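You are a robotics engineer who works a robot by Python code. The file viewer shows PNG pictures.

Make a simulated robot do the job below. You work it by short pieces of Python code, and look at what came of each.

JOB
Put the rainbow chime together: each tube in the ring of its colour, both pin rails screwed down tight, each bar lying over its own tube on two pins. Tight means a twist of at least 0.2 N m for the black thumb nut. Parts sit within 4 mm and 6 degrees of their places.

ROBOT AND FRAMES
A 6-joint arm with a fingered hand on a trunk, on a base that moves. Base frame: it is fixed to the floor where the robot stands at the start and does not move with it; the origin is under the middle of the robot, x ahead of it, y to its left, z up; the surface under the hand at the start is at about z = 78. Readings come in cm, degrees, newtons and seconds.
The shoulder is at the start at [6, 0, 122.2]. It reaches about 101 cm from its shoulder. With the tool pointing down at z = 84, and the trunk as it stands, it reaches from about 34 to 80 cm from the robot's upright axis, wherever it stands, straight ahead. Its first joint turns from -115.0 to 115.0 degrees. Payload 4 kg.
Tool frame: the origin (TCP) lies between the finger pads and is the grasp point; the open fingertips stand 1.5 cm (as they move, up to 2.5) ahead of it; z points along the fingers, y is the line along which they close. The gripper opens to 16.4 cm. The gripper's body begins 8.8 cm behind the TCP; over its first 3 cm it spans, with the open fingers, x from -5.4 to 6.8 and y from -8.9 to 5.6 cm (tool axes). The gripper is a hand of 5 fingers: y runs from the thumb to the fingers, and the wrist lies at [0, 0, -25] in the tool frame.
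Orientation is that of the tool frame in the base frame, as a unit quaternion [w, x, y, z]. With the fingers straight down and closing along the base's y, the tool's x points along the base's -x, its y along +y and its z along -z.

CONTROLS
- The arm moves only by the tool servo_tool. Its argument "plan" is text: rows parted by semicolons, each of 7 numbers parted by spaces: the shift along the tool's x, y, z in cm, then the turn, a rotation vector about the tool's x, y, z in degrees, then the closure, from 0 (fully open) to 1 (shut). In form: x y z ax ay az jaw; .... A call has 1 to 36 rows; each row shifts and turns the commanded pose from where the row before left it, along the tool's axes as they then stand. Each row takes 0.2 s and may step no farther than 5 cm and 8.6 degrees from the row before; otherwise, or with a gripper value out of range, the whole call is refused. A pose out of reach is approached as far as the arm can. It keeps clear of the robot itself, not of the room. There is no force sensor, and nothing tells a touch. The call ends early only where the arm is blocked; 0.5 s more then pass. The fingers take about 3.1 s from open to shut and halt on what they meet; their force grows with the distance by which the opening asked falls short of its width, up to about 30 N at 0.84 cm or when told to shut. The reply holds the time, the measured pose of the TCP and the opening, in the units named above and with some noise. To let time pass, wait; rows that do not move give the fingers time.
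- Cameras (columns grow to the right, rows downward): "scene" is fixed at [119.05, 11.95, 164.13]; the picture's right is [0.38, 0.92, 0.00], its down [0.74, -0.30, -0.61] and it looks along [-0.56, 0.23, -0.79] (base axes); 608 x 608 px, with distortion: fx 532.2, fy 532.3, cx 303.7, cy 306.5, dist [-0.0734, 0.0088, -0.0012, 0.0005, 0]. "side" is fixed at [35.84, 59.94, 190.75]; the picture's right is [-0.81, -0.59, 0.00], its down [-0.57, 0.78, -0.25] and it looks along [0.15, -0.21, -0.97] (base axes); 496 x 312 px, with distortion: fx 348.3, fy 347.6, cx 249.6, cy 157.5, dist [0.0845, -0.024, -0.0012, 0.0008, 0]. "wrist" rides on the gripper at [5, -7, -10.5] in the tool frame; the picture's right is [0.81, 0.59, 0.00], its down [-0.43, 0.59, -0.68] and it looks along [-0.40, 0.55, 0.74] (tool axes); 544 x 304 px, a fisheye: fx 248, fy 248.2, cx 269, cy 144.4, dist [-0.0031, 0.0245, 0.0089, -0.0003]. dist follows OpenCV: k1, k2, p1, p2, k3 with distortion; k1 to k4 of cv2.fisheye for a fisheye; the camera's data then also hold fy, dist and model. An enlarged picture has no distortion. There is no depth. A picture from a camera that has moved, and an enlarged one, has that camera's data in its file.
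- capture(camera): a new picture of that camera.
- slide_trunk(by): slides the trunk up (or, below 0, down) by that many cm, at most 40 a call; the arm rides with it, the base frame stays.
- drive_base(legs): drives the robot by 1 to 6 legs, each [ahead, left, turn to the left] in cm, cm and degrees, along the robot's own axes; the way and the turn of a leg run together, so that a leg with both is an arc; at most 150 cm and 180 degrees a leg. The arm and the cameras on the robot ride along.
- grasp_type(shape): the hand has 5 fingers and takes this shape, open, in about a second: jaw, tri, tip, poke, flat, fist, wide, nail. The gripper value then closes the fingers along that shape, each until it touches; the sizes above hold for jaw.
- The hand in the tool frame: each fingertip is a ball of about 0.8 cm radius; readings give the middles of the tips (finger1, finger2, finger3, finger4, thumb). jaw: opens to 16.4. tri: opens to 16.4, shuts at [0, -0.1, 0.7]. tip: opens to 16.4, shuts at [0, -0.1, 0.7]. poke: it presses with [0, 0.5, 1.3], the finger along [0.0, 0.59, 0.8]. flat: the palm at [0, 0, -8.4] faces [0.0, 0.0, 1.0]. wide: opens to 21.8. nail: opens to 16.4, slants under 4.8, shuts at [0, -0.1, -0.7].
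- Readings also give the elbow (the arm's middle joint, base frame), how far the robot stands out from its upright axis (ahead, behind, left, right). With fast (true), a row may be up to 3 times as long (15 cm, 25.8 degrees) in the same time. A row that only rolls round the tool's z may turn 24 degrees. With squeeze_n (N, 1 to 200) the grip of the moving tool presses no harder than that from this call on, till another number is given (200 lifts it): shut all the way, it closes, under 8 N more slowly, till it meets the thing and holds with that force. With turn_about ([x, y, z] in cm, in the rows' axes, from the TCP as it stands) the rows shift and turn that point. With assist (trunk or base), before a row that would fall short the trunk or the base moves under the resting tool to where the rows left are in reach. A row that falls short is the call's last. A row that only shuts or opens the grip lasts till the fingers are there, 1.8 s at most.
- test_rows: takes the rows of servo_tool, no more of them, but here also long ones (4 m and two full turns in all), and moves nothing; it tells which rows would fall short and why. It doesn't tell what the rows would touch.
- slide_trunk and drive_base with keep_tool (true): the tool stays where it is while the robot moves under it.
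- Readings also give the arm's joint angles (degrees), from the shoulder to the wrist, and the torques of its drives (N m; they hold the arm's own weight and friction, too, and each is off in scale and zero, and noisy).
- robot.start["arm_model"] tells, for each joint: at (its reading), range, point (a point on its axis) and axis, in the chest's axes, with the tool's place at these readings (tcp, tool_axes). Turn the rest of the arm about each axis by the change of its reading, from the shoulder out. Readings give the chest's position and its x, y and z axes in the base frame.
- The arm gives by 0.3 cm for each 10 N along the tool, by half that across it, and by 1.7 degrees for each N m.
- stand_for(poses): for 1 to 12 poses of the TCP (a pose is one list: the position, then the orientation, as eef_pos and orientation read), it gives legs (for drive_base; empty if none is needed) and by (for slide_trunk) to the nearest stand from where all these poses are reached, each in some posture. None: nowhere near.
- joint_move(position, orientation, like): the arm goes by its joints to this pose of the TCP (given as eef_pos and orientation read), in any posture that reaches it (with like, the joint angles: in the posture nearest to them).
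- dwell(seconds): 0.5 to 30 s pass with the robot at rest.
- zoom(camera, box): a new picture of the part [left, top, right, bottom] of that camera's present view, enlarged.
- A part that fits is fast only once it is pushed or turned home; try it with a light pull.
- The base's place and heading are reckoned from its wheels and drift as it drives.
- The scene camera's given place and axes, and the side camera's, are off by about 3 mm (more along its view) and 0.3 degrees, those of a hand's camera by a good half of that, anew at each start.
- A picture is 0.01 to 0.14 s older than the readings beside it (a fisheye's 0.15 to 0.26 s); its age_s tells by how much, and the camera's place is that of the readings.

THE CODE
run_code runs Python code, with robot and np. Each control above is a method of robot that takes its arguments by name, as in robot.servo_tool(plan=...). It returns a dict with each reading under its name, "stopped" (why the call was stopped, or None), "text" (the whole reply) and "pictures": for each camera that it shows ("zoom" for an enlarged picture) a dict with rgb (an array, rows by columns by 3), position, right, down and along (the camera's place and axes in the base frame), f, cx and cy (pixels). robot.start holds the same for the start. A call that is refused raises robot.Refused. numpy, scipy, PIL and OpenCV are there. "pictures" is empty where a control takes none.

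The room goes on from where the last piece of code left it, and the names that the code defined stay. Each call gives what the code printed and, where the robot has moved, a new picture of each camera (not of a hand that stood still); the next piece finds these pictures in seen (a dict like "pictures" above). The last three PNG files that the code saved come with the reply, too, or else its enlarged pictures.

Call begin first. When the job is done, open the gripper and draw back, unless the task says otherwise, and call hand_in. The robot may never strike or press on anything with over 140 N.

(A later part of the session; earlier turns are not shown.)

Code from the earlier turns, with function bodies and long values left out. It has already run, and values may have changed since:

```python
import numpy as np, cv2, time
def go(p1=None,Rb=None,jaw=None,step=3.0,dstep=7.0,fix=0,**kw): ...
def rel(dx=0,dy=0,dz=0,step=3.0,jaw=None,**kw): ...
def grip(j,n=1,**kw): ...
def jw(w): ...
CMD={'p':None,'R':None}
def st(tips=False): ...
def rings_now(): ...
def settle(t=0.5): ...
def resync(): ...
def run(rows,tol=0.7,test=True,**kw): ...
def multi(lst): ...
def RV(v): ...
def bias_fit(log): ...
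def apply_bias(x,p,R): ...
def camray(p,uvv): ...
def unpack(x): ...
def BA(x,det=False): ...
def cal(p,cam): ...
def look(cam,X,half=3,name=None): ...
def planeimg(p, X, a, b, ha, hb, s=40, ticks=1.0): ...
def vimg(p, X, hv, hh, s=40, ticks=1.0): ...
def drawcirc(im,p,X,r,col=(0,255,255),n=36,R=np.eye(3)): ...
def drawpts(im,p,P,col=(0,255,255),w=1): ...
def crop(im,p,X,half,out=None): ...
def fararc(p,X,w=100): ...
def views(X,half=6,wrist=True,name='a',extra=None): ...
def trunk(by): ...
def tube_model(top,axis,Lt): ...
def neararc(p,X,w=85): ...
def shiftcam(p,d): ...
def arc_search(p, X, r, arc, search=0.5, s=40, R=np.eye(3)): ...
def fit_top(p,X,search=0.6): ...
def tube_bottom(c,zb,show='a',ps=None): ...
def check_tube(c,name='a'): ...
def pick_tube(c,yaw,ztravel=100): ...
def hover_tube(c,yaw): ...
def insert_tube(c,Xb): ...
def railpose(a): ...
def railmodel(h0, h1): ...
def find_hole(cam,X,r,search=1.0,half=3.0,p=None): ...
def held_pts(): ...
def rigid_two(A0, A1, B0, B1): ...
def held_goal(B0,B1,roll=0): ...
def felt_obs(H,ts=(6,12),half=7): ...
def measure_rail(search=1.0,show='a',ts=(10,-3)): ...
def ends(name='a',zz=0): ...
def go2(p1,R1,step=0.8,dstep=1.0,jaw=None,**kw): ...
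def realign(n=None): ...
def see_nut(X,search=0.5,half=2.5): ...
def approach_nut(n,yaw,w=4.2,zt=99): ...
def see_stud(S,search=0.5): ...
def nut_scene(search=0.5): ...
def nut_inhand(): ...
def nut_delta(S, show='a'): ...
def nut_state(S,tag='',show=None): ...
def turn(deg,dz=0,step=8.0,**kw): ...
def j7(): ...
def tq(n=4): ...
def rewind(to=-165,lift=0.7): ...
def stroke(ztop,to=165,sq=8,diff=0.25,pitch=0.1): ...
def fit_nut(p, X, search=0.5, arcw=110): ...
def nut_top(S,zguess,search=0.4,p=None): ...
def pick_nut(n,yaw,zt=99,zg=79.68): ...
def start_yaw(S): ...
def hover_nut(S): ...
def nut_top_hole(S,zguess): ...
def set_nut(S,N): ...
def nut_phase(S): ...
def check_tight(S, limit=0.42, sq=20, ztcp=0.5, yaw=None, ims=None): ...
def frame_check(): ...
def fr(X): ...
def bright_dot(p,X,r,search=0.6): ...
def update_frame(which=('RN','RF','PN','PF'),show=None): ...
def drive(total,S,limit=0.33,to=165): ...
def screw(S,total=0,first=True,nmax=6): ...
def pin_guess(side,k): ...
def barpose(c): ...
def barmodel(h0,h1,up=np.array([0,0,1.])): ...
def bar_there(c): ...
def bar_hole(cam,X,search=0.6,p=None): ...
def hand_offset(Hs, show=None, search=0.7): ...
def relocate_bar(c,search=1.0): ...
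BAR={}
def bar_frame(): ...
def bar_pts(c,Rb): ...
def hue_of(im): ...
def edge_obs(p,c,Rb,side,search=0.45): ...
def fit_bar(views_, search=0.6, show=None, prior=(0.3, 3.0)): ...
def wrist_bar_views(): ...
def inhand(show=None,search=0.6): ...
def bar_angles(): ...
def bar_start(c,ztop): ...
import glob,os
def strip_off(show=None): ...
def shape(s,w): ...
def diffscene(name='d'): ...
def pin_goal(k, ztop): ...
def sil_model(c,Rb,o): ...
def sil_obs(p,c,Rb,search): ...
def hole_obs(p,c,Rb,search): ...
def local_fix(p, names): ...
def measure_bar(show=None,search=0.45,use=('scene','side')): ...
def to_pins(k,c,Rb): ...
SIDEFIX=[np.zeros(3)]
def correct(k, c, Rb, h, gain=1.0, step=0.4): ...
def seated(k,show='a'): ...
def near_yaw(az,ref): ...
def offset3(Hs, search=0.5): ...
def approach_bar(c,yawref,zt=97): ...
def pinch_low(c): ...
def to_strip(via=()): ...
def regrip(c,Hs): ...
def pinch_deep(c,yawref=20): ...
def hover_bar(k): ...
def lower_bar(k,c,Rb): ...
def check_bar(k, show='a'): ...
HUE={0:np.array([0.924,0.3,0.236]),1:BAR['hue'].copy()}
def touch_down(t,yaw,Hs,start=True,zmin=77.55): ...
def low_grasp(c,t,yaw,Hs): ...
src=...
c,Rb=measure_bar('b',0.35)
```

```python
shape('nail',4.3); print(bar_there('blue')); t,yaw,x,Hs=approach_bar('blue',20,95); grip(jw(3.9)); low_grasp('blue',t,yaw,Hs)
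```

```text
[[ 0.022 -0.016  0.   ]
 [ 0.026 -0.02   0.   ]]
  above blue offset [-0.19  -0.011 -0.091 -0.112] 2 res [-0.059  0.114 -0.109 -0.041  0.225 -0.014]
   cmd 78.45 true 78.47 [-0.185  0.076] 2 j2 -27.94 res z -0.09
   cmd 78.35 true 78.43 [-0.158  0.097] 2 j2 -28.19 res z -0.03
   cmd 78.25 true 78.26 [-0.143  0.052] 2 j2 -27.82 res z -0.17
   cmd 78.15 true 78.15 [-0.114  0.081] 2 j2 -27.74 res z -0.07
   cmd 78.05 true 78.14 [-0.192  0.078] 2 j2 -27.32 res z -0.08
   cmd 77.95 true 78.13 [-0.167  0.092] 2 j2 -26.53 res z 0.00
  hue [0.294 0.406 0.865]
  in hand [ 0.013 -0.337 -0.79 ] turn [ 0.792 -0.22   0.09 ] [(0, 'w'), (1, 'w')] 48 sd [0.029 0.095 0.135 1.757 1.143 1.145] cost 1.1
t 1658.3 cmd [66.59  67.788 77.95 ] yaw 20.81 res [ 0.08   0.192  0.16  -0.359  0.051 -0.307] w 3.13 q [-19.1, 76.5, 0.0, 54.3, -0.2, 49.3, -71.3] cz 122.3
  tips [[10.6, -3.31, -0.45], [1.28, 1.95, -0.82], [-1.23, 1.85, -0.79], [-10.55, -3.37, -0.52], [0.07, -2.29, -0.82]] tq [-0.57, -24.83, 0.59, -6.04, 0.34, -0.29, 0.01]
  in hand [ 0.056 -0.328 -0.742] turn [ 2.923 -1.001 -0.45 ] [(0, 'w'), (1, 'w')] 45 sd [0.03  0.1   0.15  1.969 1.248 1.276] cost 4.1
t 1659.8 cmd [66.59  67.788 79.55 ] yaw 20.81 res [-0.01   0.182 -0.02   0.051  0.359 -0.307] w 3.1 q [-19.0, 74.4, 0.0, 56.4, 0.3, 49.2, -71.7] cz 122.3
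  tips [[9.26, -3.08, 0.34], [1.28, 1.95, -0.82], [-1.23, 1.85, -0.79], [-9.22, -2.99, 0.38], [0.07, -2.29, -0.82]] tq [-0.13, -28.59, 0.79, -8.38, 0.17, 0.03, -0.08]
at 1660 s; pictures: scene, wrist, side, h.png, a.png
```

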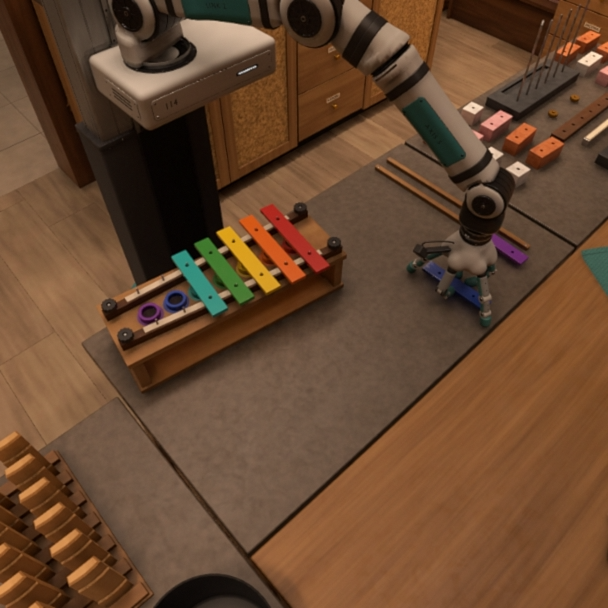

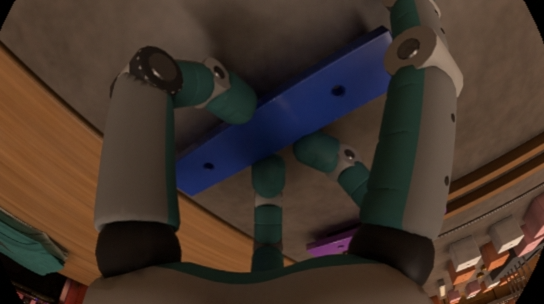

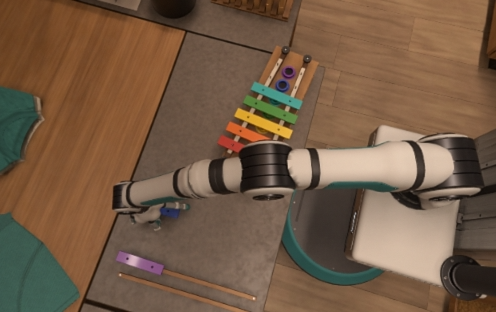

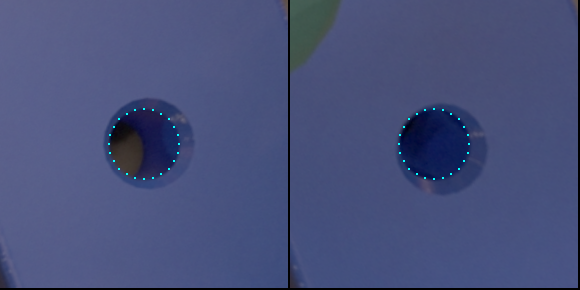

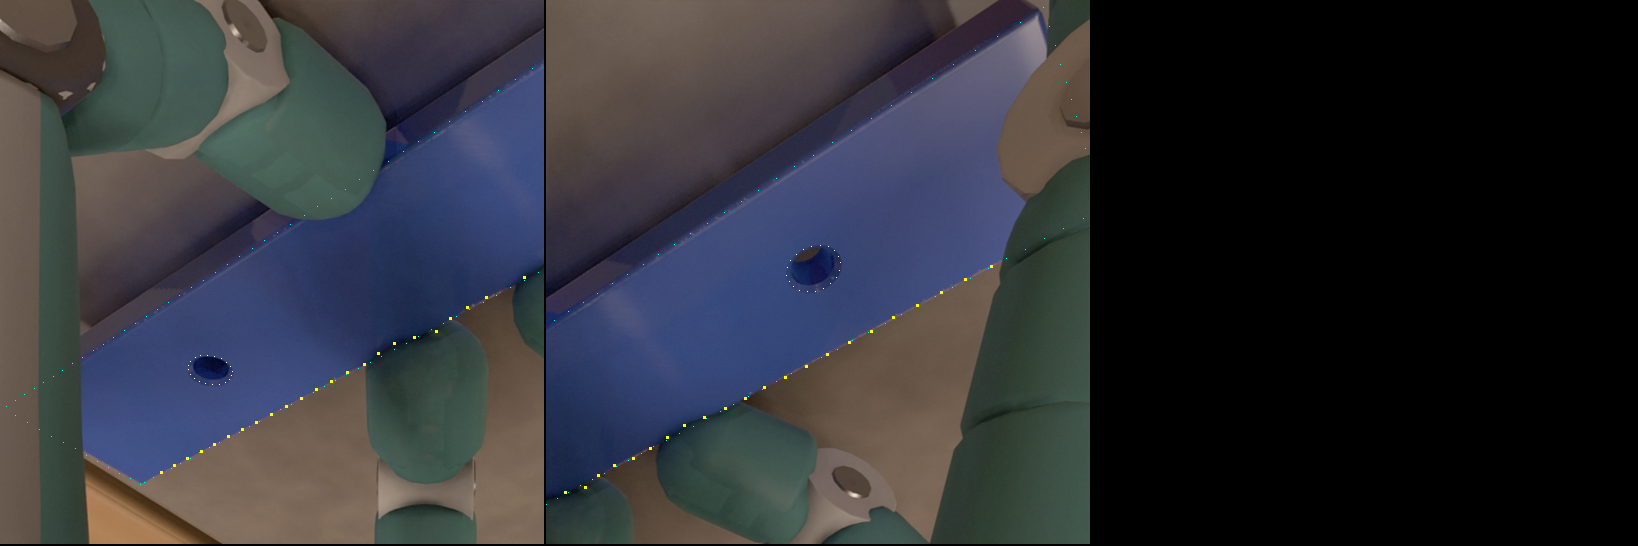

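```python
go([CMD['p'][0],CMD['p'][1],81.5],step=0.8)
Hs=to_strip(via=[([46,69,81.9],20.2)]); regrip('blue',Hs); HUE[5]=BAR['hue'].copy(); st(True)
SIDEFIX[0]=np.array([0.035,-0.01,0]); c,Rb=hover_bar(5); os.remove('b.png') if os.path.exists('b.png') else None
```

```text
in hand [ 0.053 -0.334 -0.571] turn [ 3.945  1.234 -0.195] [(0, 'w'), (1, 'w')] 45 sd [0.029 0.113 0.166 1.939 1.303 1.325] cost 3.4
  in hand [ 0.088 -0.347 -0.618] turn [ 4.395  0.736 -1.447] [(0, 'w'), (1, 'w')] 45 sd [0.028 0.101 0.146 1.704 1.206 1.16 ] cost 2.8
  in hand [ 0.065 -0.366 -0.669] turn [ 4.735  1.279 -0.658] [(0, 'w'), (1, 'w')] 45 sd [0.028 0.1   0.144 1.661 1.175 1.149] cost 2.9
t 1668.8 cmd [37.511 75.274 79.542] yaw 20.20 res [-0.061  0.166  0.068 -0.    -0.    -0.051] w 3.07 q [-44.5, 58.2, 0.0, 91.4, 0.3, 30.4, -45.8] cz 122.35
  tips [[8.93, -2.89, 0.44], [1.41, 1.76, -0.7], [-1.45, 1.87, -0.85], [-9.15, -3.09, 0.36], [-0.04, -2.35, -0.68]] tq [-0.08, -24.58, 0.82, -6.27, 0.1, 0.0, -0.11]
  in hand [ 0.085 -0.412 -0.54 ] turn [ 2.4    0.982 -1.869] [(0, 'w'), (1, 'w')] 48 sd [0.028 0.113 0.177 2.312 1.253 1.289] cost 1.0
  on the strip [(array([-0.097, -0.141,  0.   ]), 0.99), (array([-0.169,  0.005,  0.   ]), 1.31)]
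  off the strip line -0.09 yaw 21.0
  offset [-0.091  0.032  0.154 -0.211] 2
  offset [-0.13  -0.004  0.187 -0.372] 2
  hue [0.308 0.406 0.86 ]
  in hand [ 0.023 -0.336  0.225] turn [ 0.829 -0.194 -0.134] [(0, 'w'), (1, 'w')] 46 sd [0.029 0.09  0.141 1.834 1.215 1.087] cost 0.9
t 1686.4 cmd [37.514 75.221 80.193] yaw 21.08 res [ 0.056  0.079  0.017 -0.155  0.204 -0.105] w 3.13 q [-44.6, 57.4, 0.0, 91.8, 0.3, 30.9, -46.6] cz 122.35
  tips [[8.79, -2.93, 0.54], [1.29, 1.9, 0.61], [-1.29, 1.9, 0.6], [-9.58, -3.06, 0.15], [-0.02, -2.19, 0.62]] tq [0.03, -24.78, 0.64, -6.13, 0.18, -0.02, -0.05]
  in hand [ 0.001 -0.268  0.159] turn [ 0.004 -0.015 -0.041] [(0, 'w'), (1, 'w')] 45 sd [0.029 0.093 0.143 1.843 1.218 1.084] cost 1.0
t 1688.2 cmd [37.514 75.221 81.793] yaw 21.08 res [ 0.046  0.289 -0.063 -0.155  0.204 -0.105] w 3.21 q [-44.6, 55.3, 0.0, 92.7, 0.3, 32.1, -46.6] cz 122.35
  tips [[8.79, -2.93, 0.54], [1.34, 1.85, 0.62], [-1.41, 1.87, 0.59], [-9.58, -3.06, 0.15], [-0.02, -2.19, 0.62]] tq [0.17, -23.99, 0.78, -6.23, 0.17, 0.01, -0.1]
  in hand [ 0.015 -0.259  0.234] turn [ 1.095  0.558 -0.752] [(0, 'w'), (1, 'w')] 44 sd [0.028 0.097 0.151 1.847 1.338 1.128] cost 1.2
   RN [-0.002 -0.003]
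   RF [0.003 0.014]
   PN [-0.005 -0.014]
   PF [0.004 0.004]
frame turned -0.59, middle moved [-0.122 -0.044  0.   ] misfit 0.01436379815108424
t 1698.6 cmd [56.285 13.686 94.134] yaw 11.04 res [-0.215  0.034  0.046 -0.071  0.098 -0.26 ] w 3.13 q [34.5, 27.2, 0.0, 121.9, 0.5, 30.3, -115.7] cz 122.41
  tips [[8.79, -2.93, 0.54], [1.42, 1.71, 0.56], [-1.45, 1.84, 0.6], [-9.58, -3.06, 0.15], [-0.01, -2.26, 0.6]] tq [-0.4, -17.4, 0.28, -6.64, 0.2, 0.0, -0.05]
  seen [('sc', 32, [0]), ('sc', 32, [0]), ('si', 40, [1]), ('si', 35, [1]), ('w', 33, [0]), ('w', 24, [1])] cost 7.8 sd [0.01 0.01 0.02 0.01 0.02 0.04]
  in hand [-0.018 -0.28   0.253] [-0.949 -0.649 -0.153] hand off [-0.198  0.139 -0.031  0.069 -0.065  0.117] res [-0.215  0.034  0.046 -0.071  0.098 -0.26 ]
  mouths against the pin tips: far [-0.175  0.1    1.314] near [-0.115  0.186  1.123] roll -1.0
  seen [('sc', 30, [0]), ('sc', 30, [0]), ('si', 40, [1]), ('si', 34, [1]), ('w', 33, [0]), ('w', 24, [1])] cost 12.7 sd [0.01 0.01 0.02 0.01 0.02 0.05]
  in hand [-0.017 -0.271  0.256] [-1.626 -0.728 -0.161] hand off [-0.214  0.158 -0.078  0.045 -0.129  0.494] res [-0.071  0.172 -0.007  0.075 -0.029  0.066]
  mouths against the pin tips: far [-0.06   0.056  0.36 ] near [0.025 0.016 0.339] roll -1.6
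at 1700 s; pictures: scene, wrist, side, a.png
```

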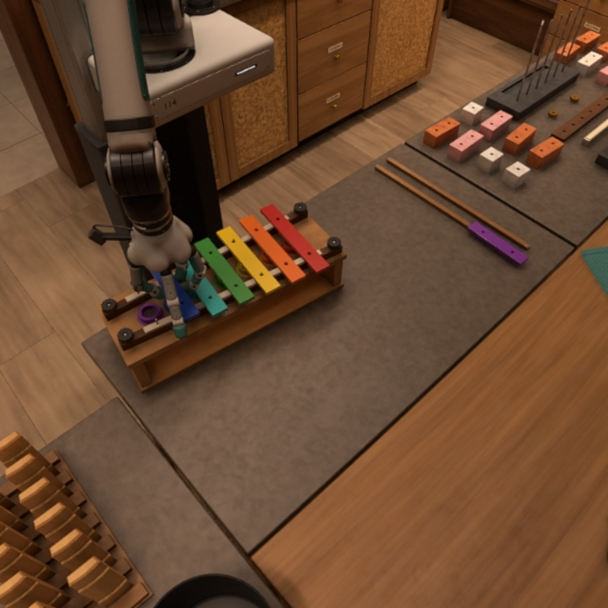

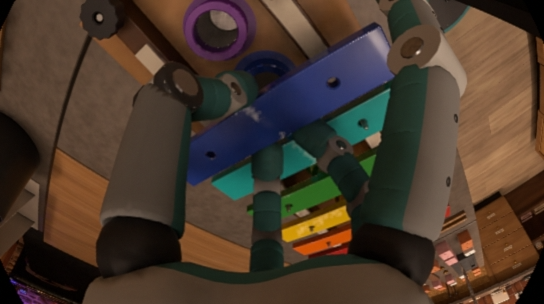

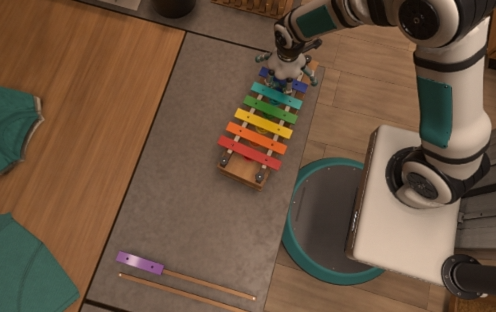

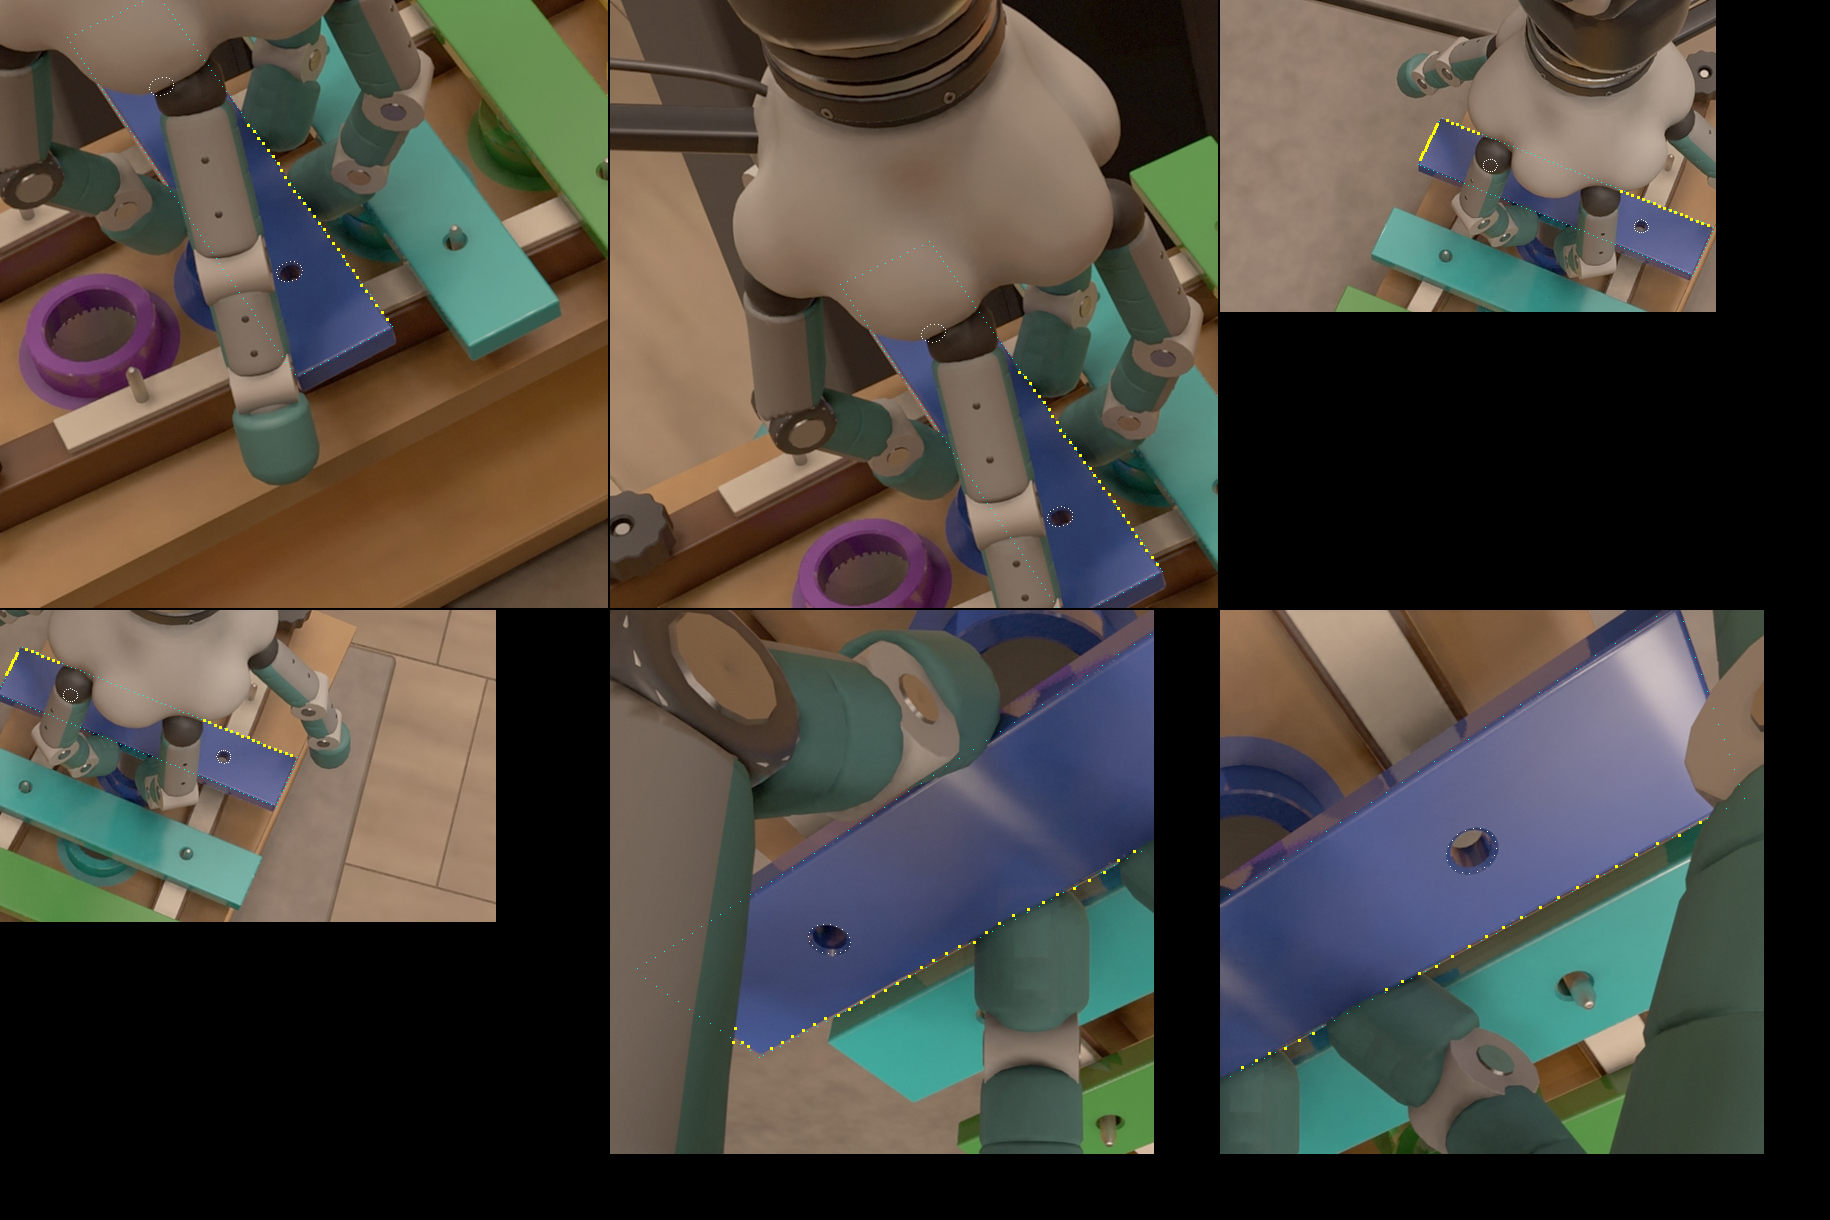

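```python
lower_bar(5,c,Rb); go([CMD['p'][0],CMD['p'][1],101]); go([55,58,102],20); settle(); check_bar(5); os.remove('b.png') if os.path.exists('b.png') else None
```

```text
seen [('sc', 26, [0]), ('sc', 25, [0]), ('si', 39, [1]), ('si', 39, [1]), ('w', 31, [0]), ('w', 27, [1])] cost 20.0 sd [0.01 0.01 0.02 0.01 0.03 0.05]
  in hand [-0.03  -0.129  0.405] [ 1.321 -0.238 -0.038] hand off [-0.19   0.128  0.03   0.019 -0.102  0.81 ] res [-0.232  0.127  0.053  0.213 -0.154 -0.124]
  mouths against the pin tips: far [-0.032  0.078 -0.579] near [ 0.048  0.063 -0.502] roll 1.3
t 1702.8 cmd [56.472 13.513 92.467] yaw 11.14 res [-0.232  0.127  0.053  0.213 -0.154 -0.124] w 2.99 q [34.4, 30.2, 0.0, 120.3, -0.5, 30.1, -115.0] cz 122.41
  tips [[8.79, -2.93, 0.54], [1.33, 1.68, 0.54], [-1.33, 1.66, 0.61], [-9.58, -3.06, 0.15], [0.05, -1.91, 0.47]] tq [-0.68, -18.47, 0.33, -5.95, 0.23, 0.02, -0.07]
t 1704.3 cmd [56.467 13.471 92.128] yaw 11.14 res [-0.117  0.209  0.072  0.099 -0.165 -0.123] w 2.99 q [34.4, 30.7, 0.0, 120.3, -0.5, 29.7, -114.9] cz 122.41
  tips [[8.79, -2.93, 0.54], [1.2, 1.72, 0.47], [-1.2, 1.71, 0.49], [-9.58, -3.06, 0.15], [0.05, -1.91, 0.47]] tq [-0.94, -17.95, 0.6, -5.16, 0.35, 0.11, -0.14]
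t 1706.3 cmd [56.467 13.471 92.128] yaw 11.14 res [-0.137  0.259  0.082  0.099 -0.165 -0.123] w 3.76 q [34.3, 30.6, 0.0, 120.3, -0.5, 29.7, -114.9] cz 122.41
  tips [[10.92, -3.5, -0.64], [1.47, 2.19, 0.71], [-1.6, 2.19, 0.64], [-10.98, -3.58, -0.75], [0.03, -2.66, 0.72]] tq [-0.19, -18.22, 0.7, -5.84, 0.16, -0.06, -0.06]
   blue lies off its place by [-0.007  0.075 -0.08 ] turned [-0.016 -0.049  0.24 ] [60, 66, 66, 66]
at 1714 s; pictures: scene, wrist, side, a.png
```

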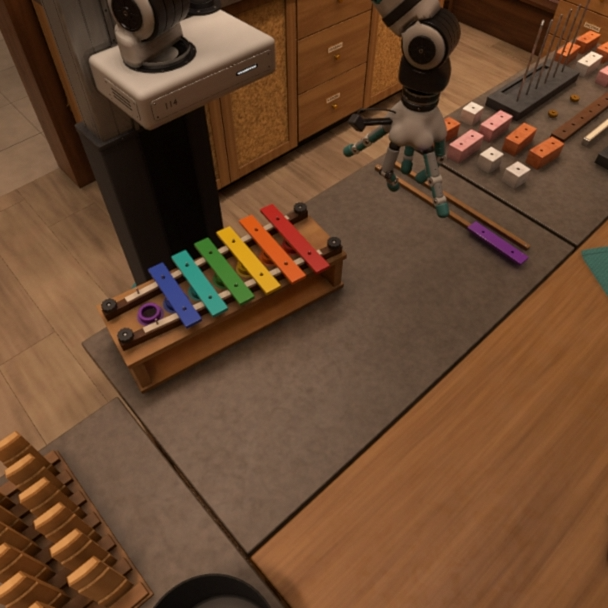

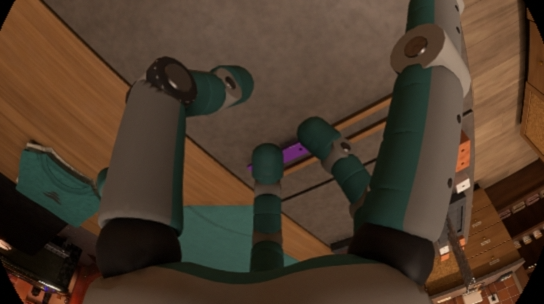

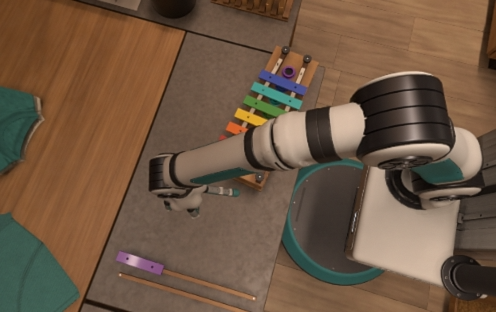

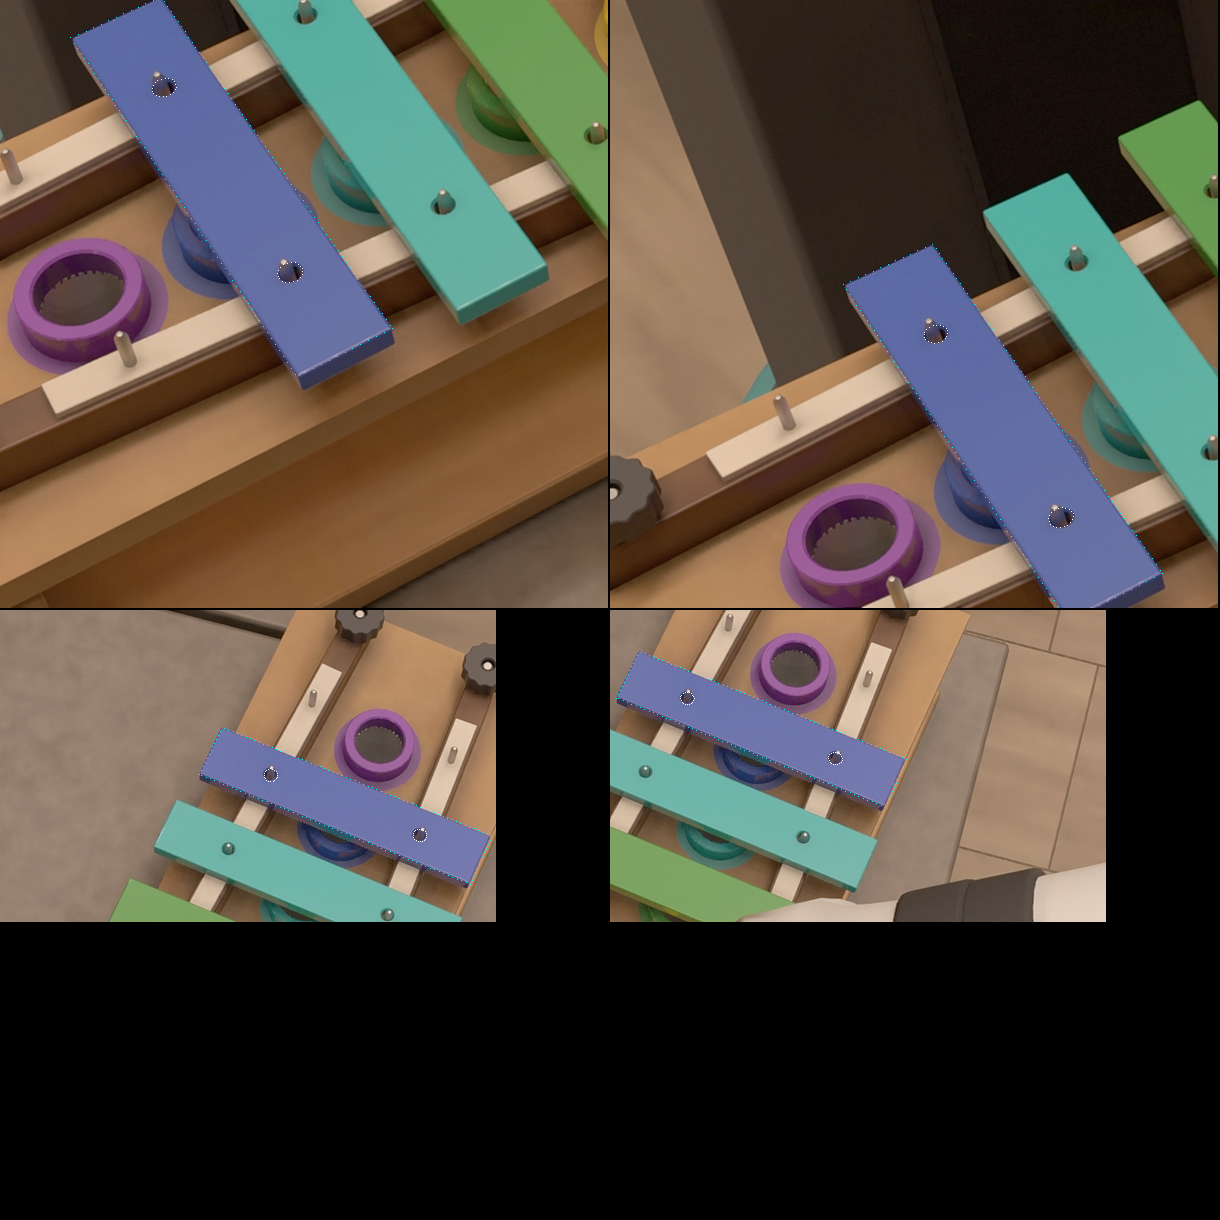

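```python
print(bar_there('purple'),barpose('purple')); grip(jw(4.6)); go([57,78,90],19); pinch_deep('purple'); HUE[6]=BAR['hue'].copy(); st(True)
```

```text
[[ 0.02   0.002  0.   ]
 [-0.012 -0.009  0.   ]] (array([59.474, 82.679, 80.085]), np.float64(18.390375182838), np.float64(7.990105077217461))
  off the strip line -0.41 yaw 18.4
  offset [-0.141 -0.023  0.22   0.119] 2
  offset [-0.087 -0.004  0.204  0.111] 2
  hue [0.68  0.286 0.676]
  in hand [-0.053 -0.234  0.259] turn [0.979 0.109 0.095] [(0, 'w'), (1, 'w')] 45 sd [0.026 0.098 0.147 1.828 1.259 1.134] cost 0.3
t 1728.6 cmd [59.467 82.968 80.182] yaw 18.32 res [-0.067  0.142  0.048 -0.244  0.077  0.21 ] w 3.02 q [-31.7, 92.2, 0.0, 19.9, 0.1, 67.9, -56.8] cz 122.35
  tips [[8.83, -2.9, 0.51], [1.33, 1.81, 0.62], [-1.31, 1.8, 0.56], [-9.97, -3.34, -0.04], [-0.02, -2.34, 0.59]] tq [-0.26, -30.12, 0.53, -9.67, 0.2, -0.06, -0.06]
  in hand [-0.082 -0.336  0.212] turn [0.579 0.541 0.587] [(0, 'w'), (1, 'w')] 46 sd [0.026 0.098 0.146 1.77  1.27  1.104] cost 0.9
t 1730.3 cmd [59.467 82.968 81.782] yaw 18.32 res [ 0.113  0.172  0.028 -0.244  0.077  0.21 ] w 3.07 q [-31.6, 88.4, 0.0, 24.9, 0.1, 66.7, -56.8] cz 122.35
  tips [[8.83, -2.9, 0.51], [1.33, 1.81, 0.62], [-1.35, 1.79, 0.56], [-9.97, -3.34, -0.04], [-0.02, -2.34, 0.59]] tq [-0.3, -30.19, 0.64, -10.08, 0.18, 0.03, -0.08]
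at 1730 s; pictures: scene, wrist, side, a.png
```

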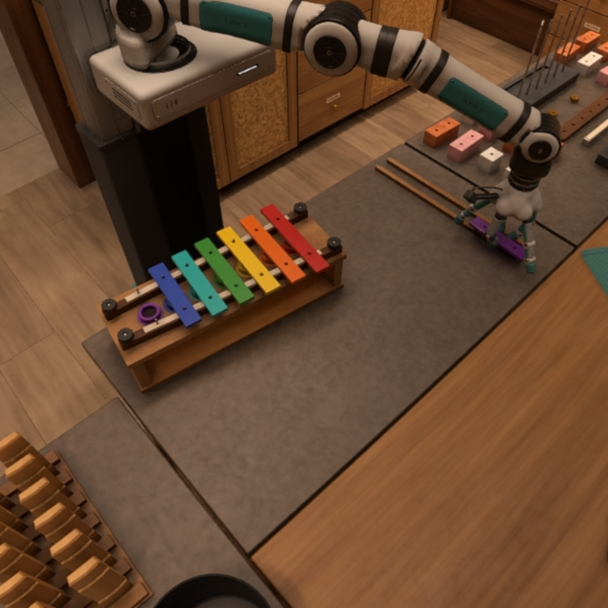

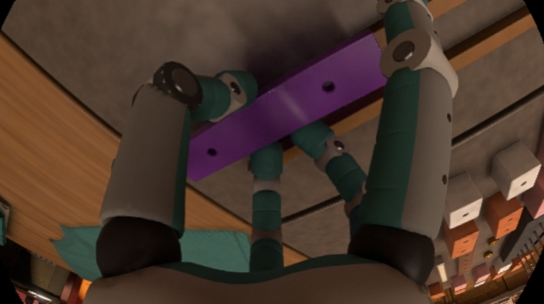

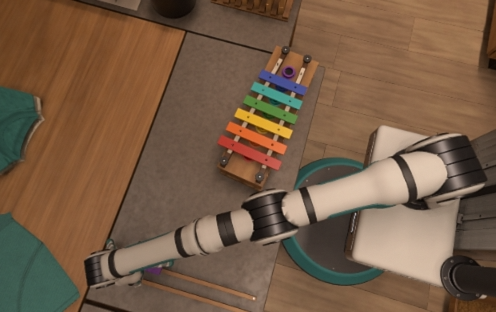

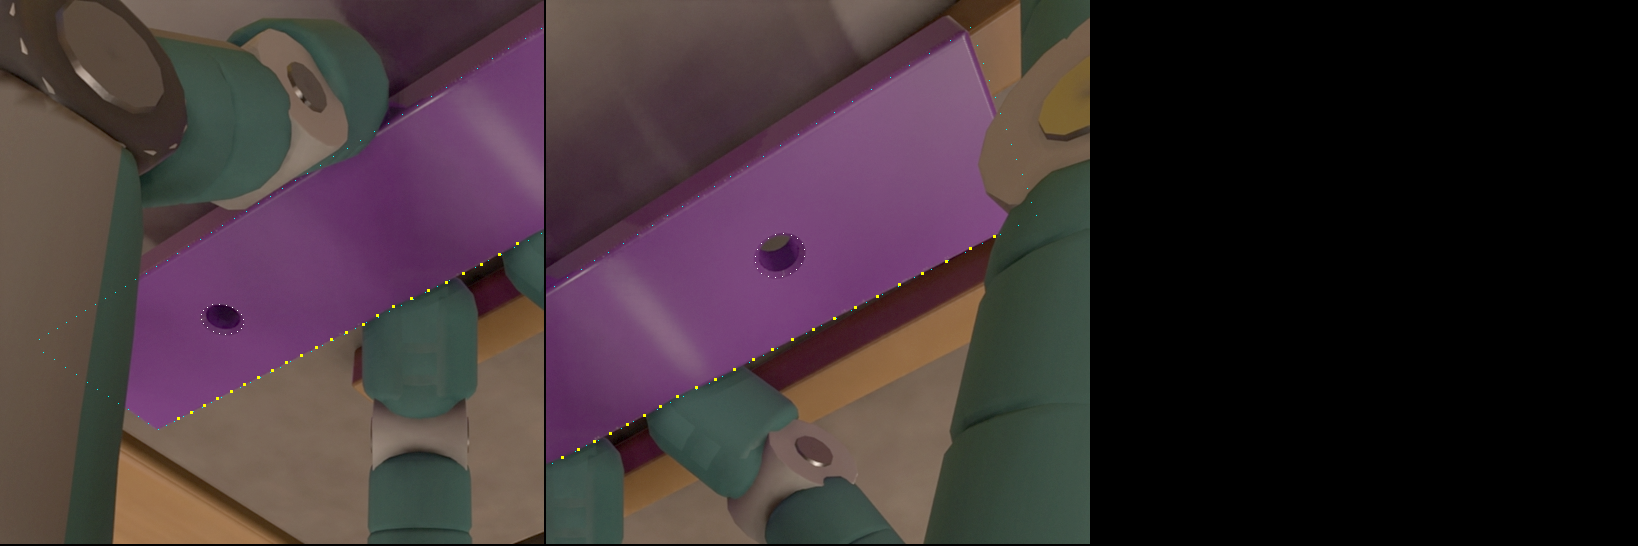

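```python
SIDEFIX[0]=np.array([0.04,-0.01,0]); c,Rb=hover_bar(6); os.remove('b.png') if os.path.exists('b.png') else None
```

```text
in hand [-0.07  -0.358  0.228] turn [ 0.509  0.05  -0.293] [(0, 'w'), (1, 'w')] 42 sd [0.029 0.095 0.144 1.713 1.351 1.081] cost 1.1
   RN [-0.003 -0.004]
   RF [0.003 0.013]
   PN [-0.005 -0.014]
   PF [0.005 0.004]
frame turned -0.59, middle moved [-0.122 -0.044  0.   ] misfit 0.013755164544409837
t 1743.3 cmd [57.17   8.878 94.128] yaw 11.53 res [-0.06   0.012 -0.028 -0.033  0.278 -0.162] w 3.0 q [40.0, 30.0, 0.0, 117.1, -0.1, 33.0, -121.1] cz 122.3
  tips [[8.83, -2.9, 0.51], [1.3, 1.78, 0.74], [-1.35, 1.79, 0.56], [-9.97, -3.34, -0.04], [-0.01, -2.26, 0.52]] tq [-0.05, -19.01, 0.35, -6.9, 0.14, -0.06, -0.02]
  seen [('sc', 1, []), ('sc', 1, []), ('si', 36, [1]), ('si', 36, [1]), ('w', 33, [0]), ('w', 37, [1])] cost 15.4 sd [0.02 0.05 0.08 0.02 0.04 0.08]
  in hand [-0.137 -0.26   0.345] [-1.972 -0.501  0.319] hand off [-0.245  0.027 -0.055  0.056 -0.069  0.167] res [-0.06   0.012 -0.028 -0.033  0.278 -0.162]
  mouths against the pin tips: far [-0.222  0.128  1.154] near [-0.167  0.205  1.068] roll -2.0
  seen [('sc', 0, []), ('sc', 0, []), ('si', 37, [1]), ('si', 37, [1]), ('w', 33, [0]), ('w', 37, [1])] cost 12.1 sd [0.04 0.09 0.16 0.04 0.1  0.18]
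  in hand [-0.142 -0.26   0.359] [-1.373 -0.54   0.373] hand off [-0.213  0.069  0.063  0.063 -0.008  0.207] res [-0.145  0.077  0.022  0.26   0.26  -0.276]
  mouths against the pin tips: far [0.003 0.027 0.501] near [0.071 0.043 0.505] roll -1.4
at 1744 s; pictures: scene, wrist, side, a.png
```

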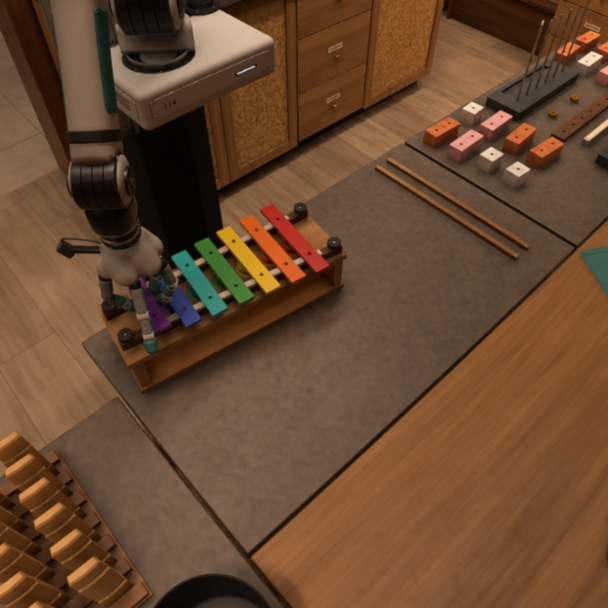

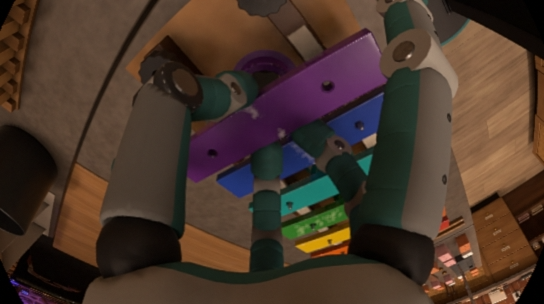

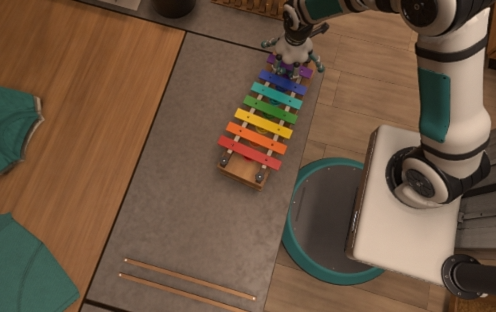

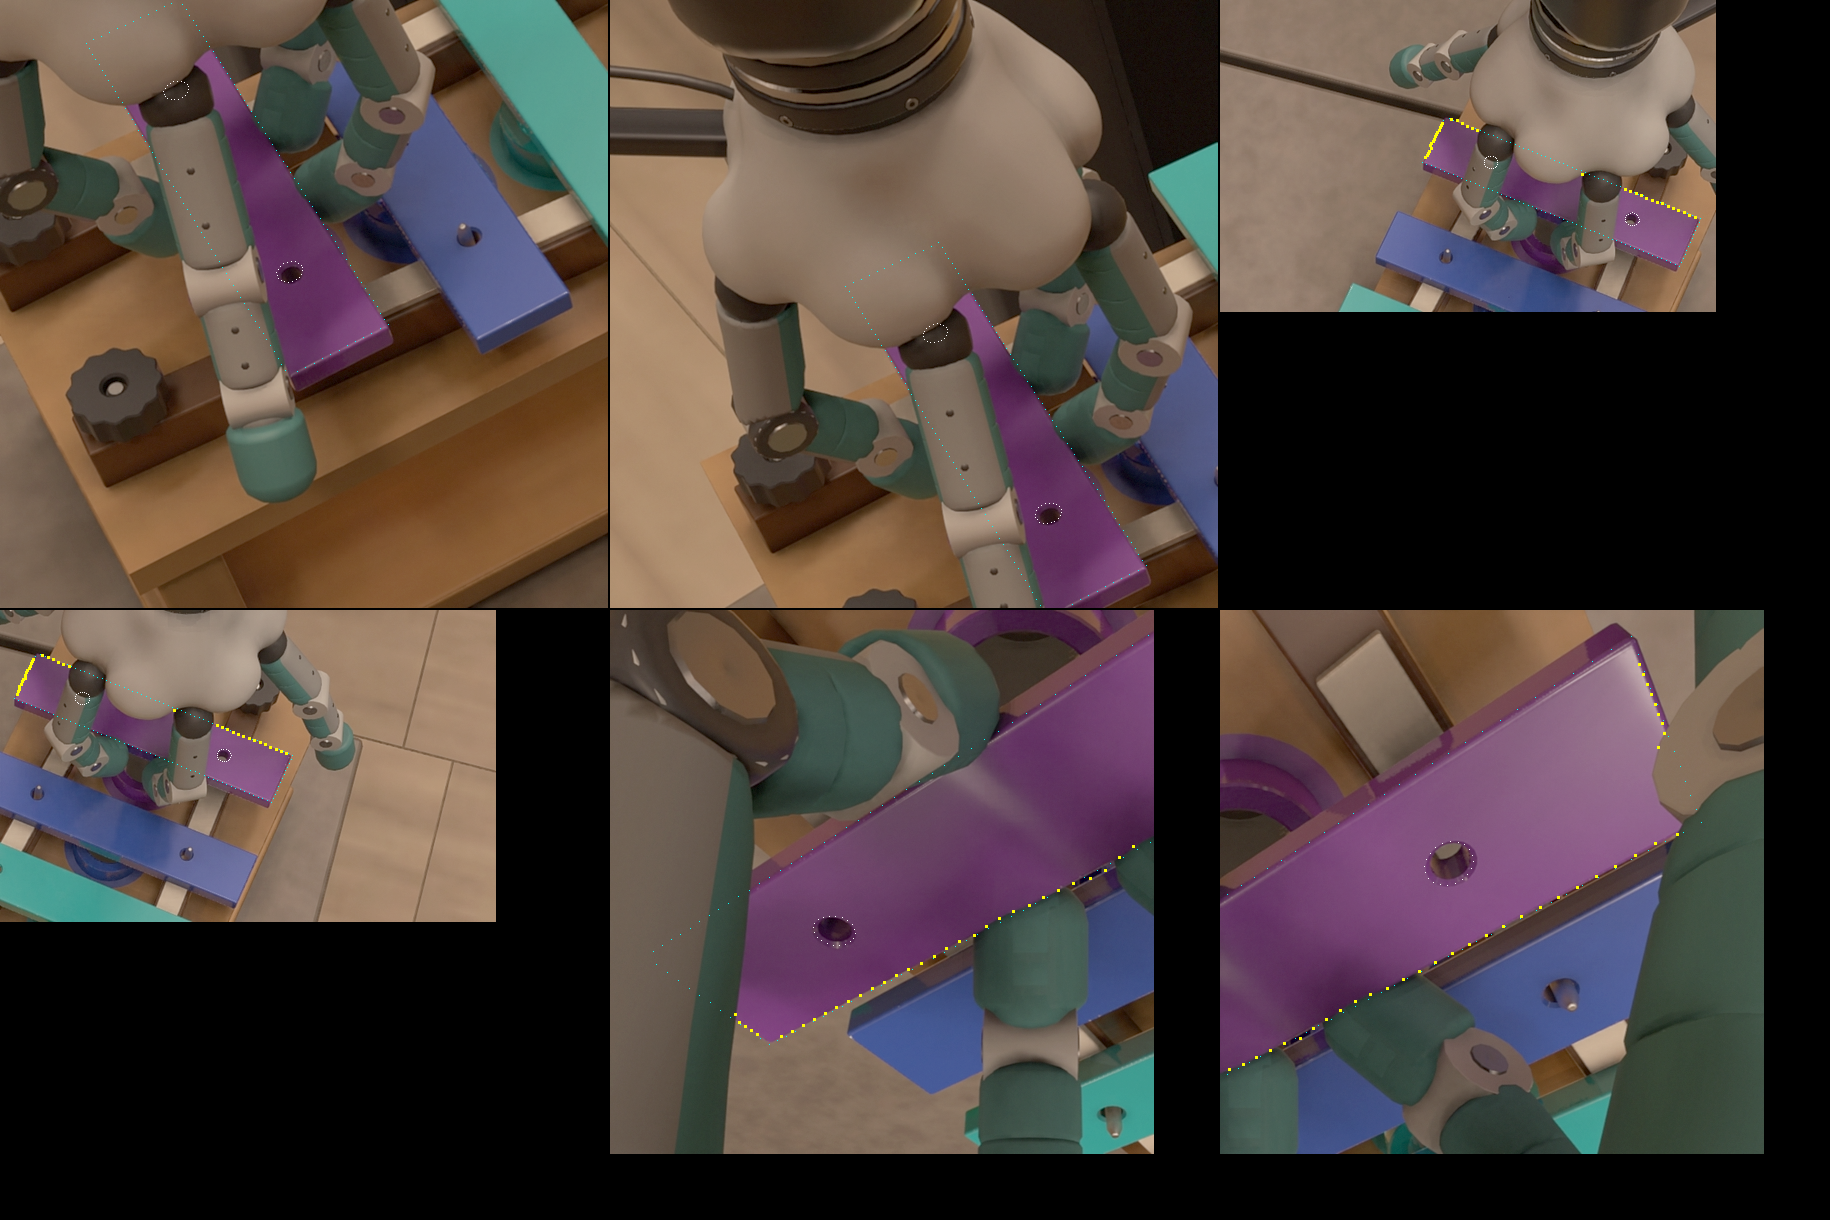

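```python
src=src.replace("axis=1)<0.36","axis=1)<0.17"); exec(src); SIDEFIX[0]=np.array([0.04,-0.01,0])
c,Rb=measure_bar('a',0.35); e=to_pins(6,c,Rb)
```

```text
seen [('sc', 40, [0]), ('sc', 40, [0]), ('si', 37, [1]), ('si', 37, [1]), ('w', 33, [0]), ('w', 37, [1])] cost 20.7 sd [0.01 0.01 0.02 0.01 0.01 0.03]
  in hand [-0.143 -0.258  0.343] [-0.39  -0.443  0.315] hand off [-0.193  0.069 -0.008 -0.009  0.057  0.084] res [-0.145  0.077  0.022  0.26   0.26  -0.276]
  mouths against the pin tips: far [0.025 0.01  0.435] near [0.09  0.034 0.462] roll -0.4
at 1744 s; pictures: a.png
```

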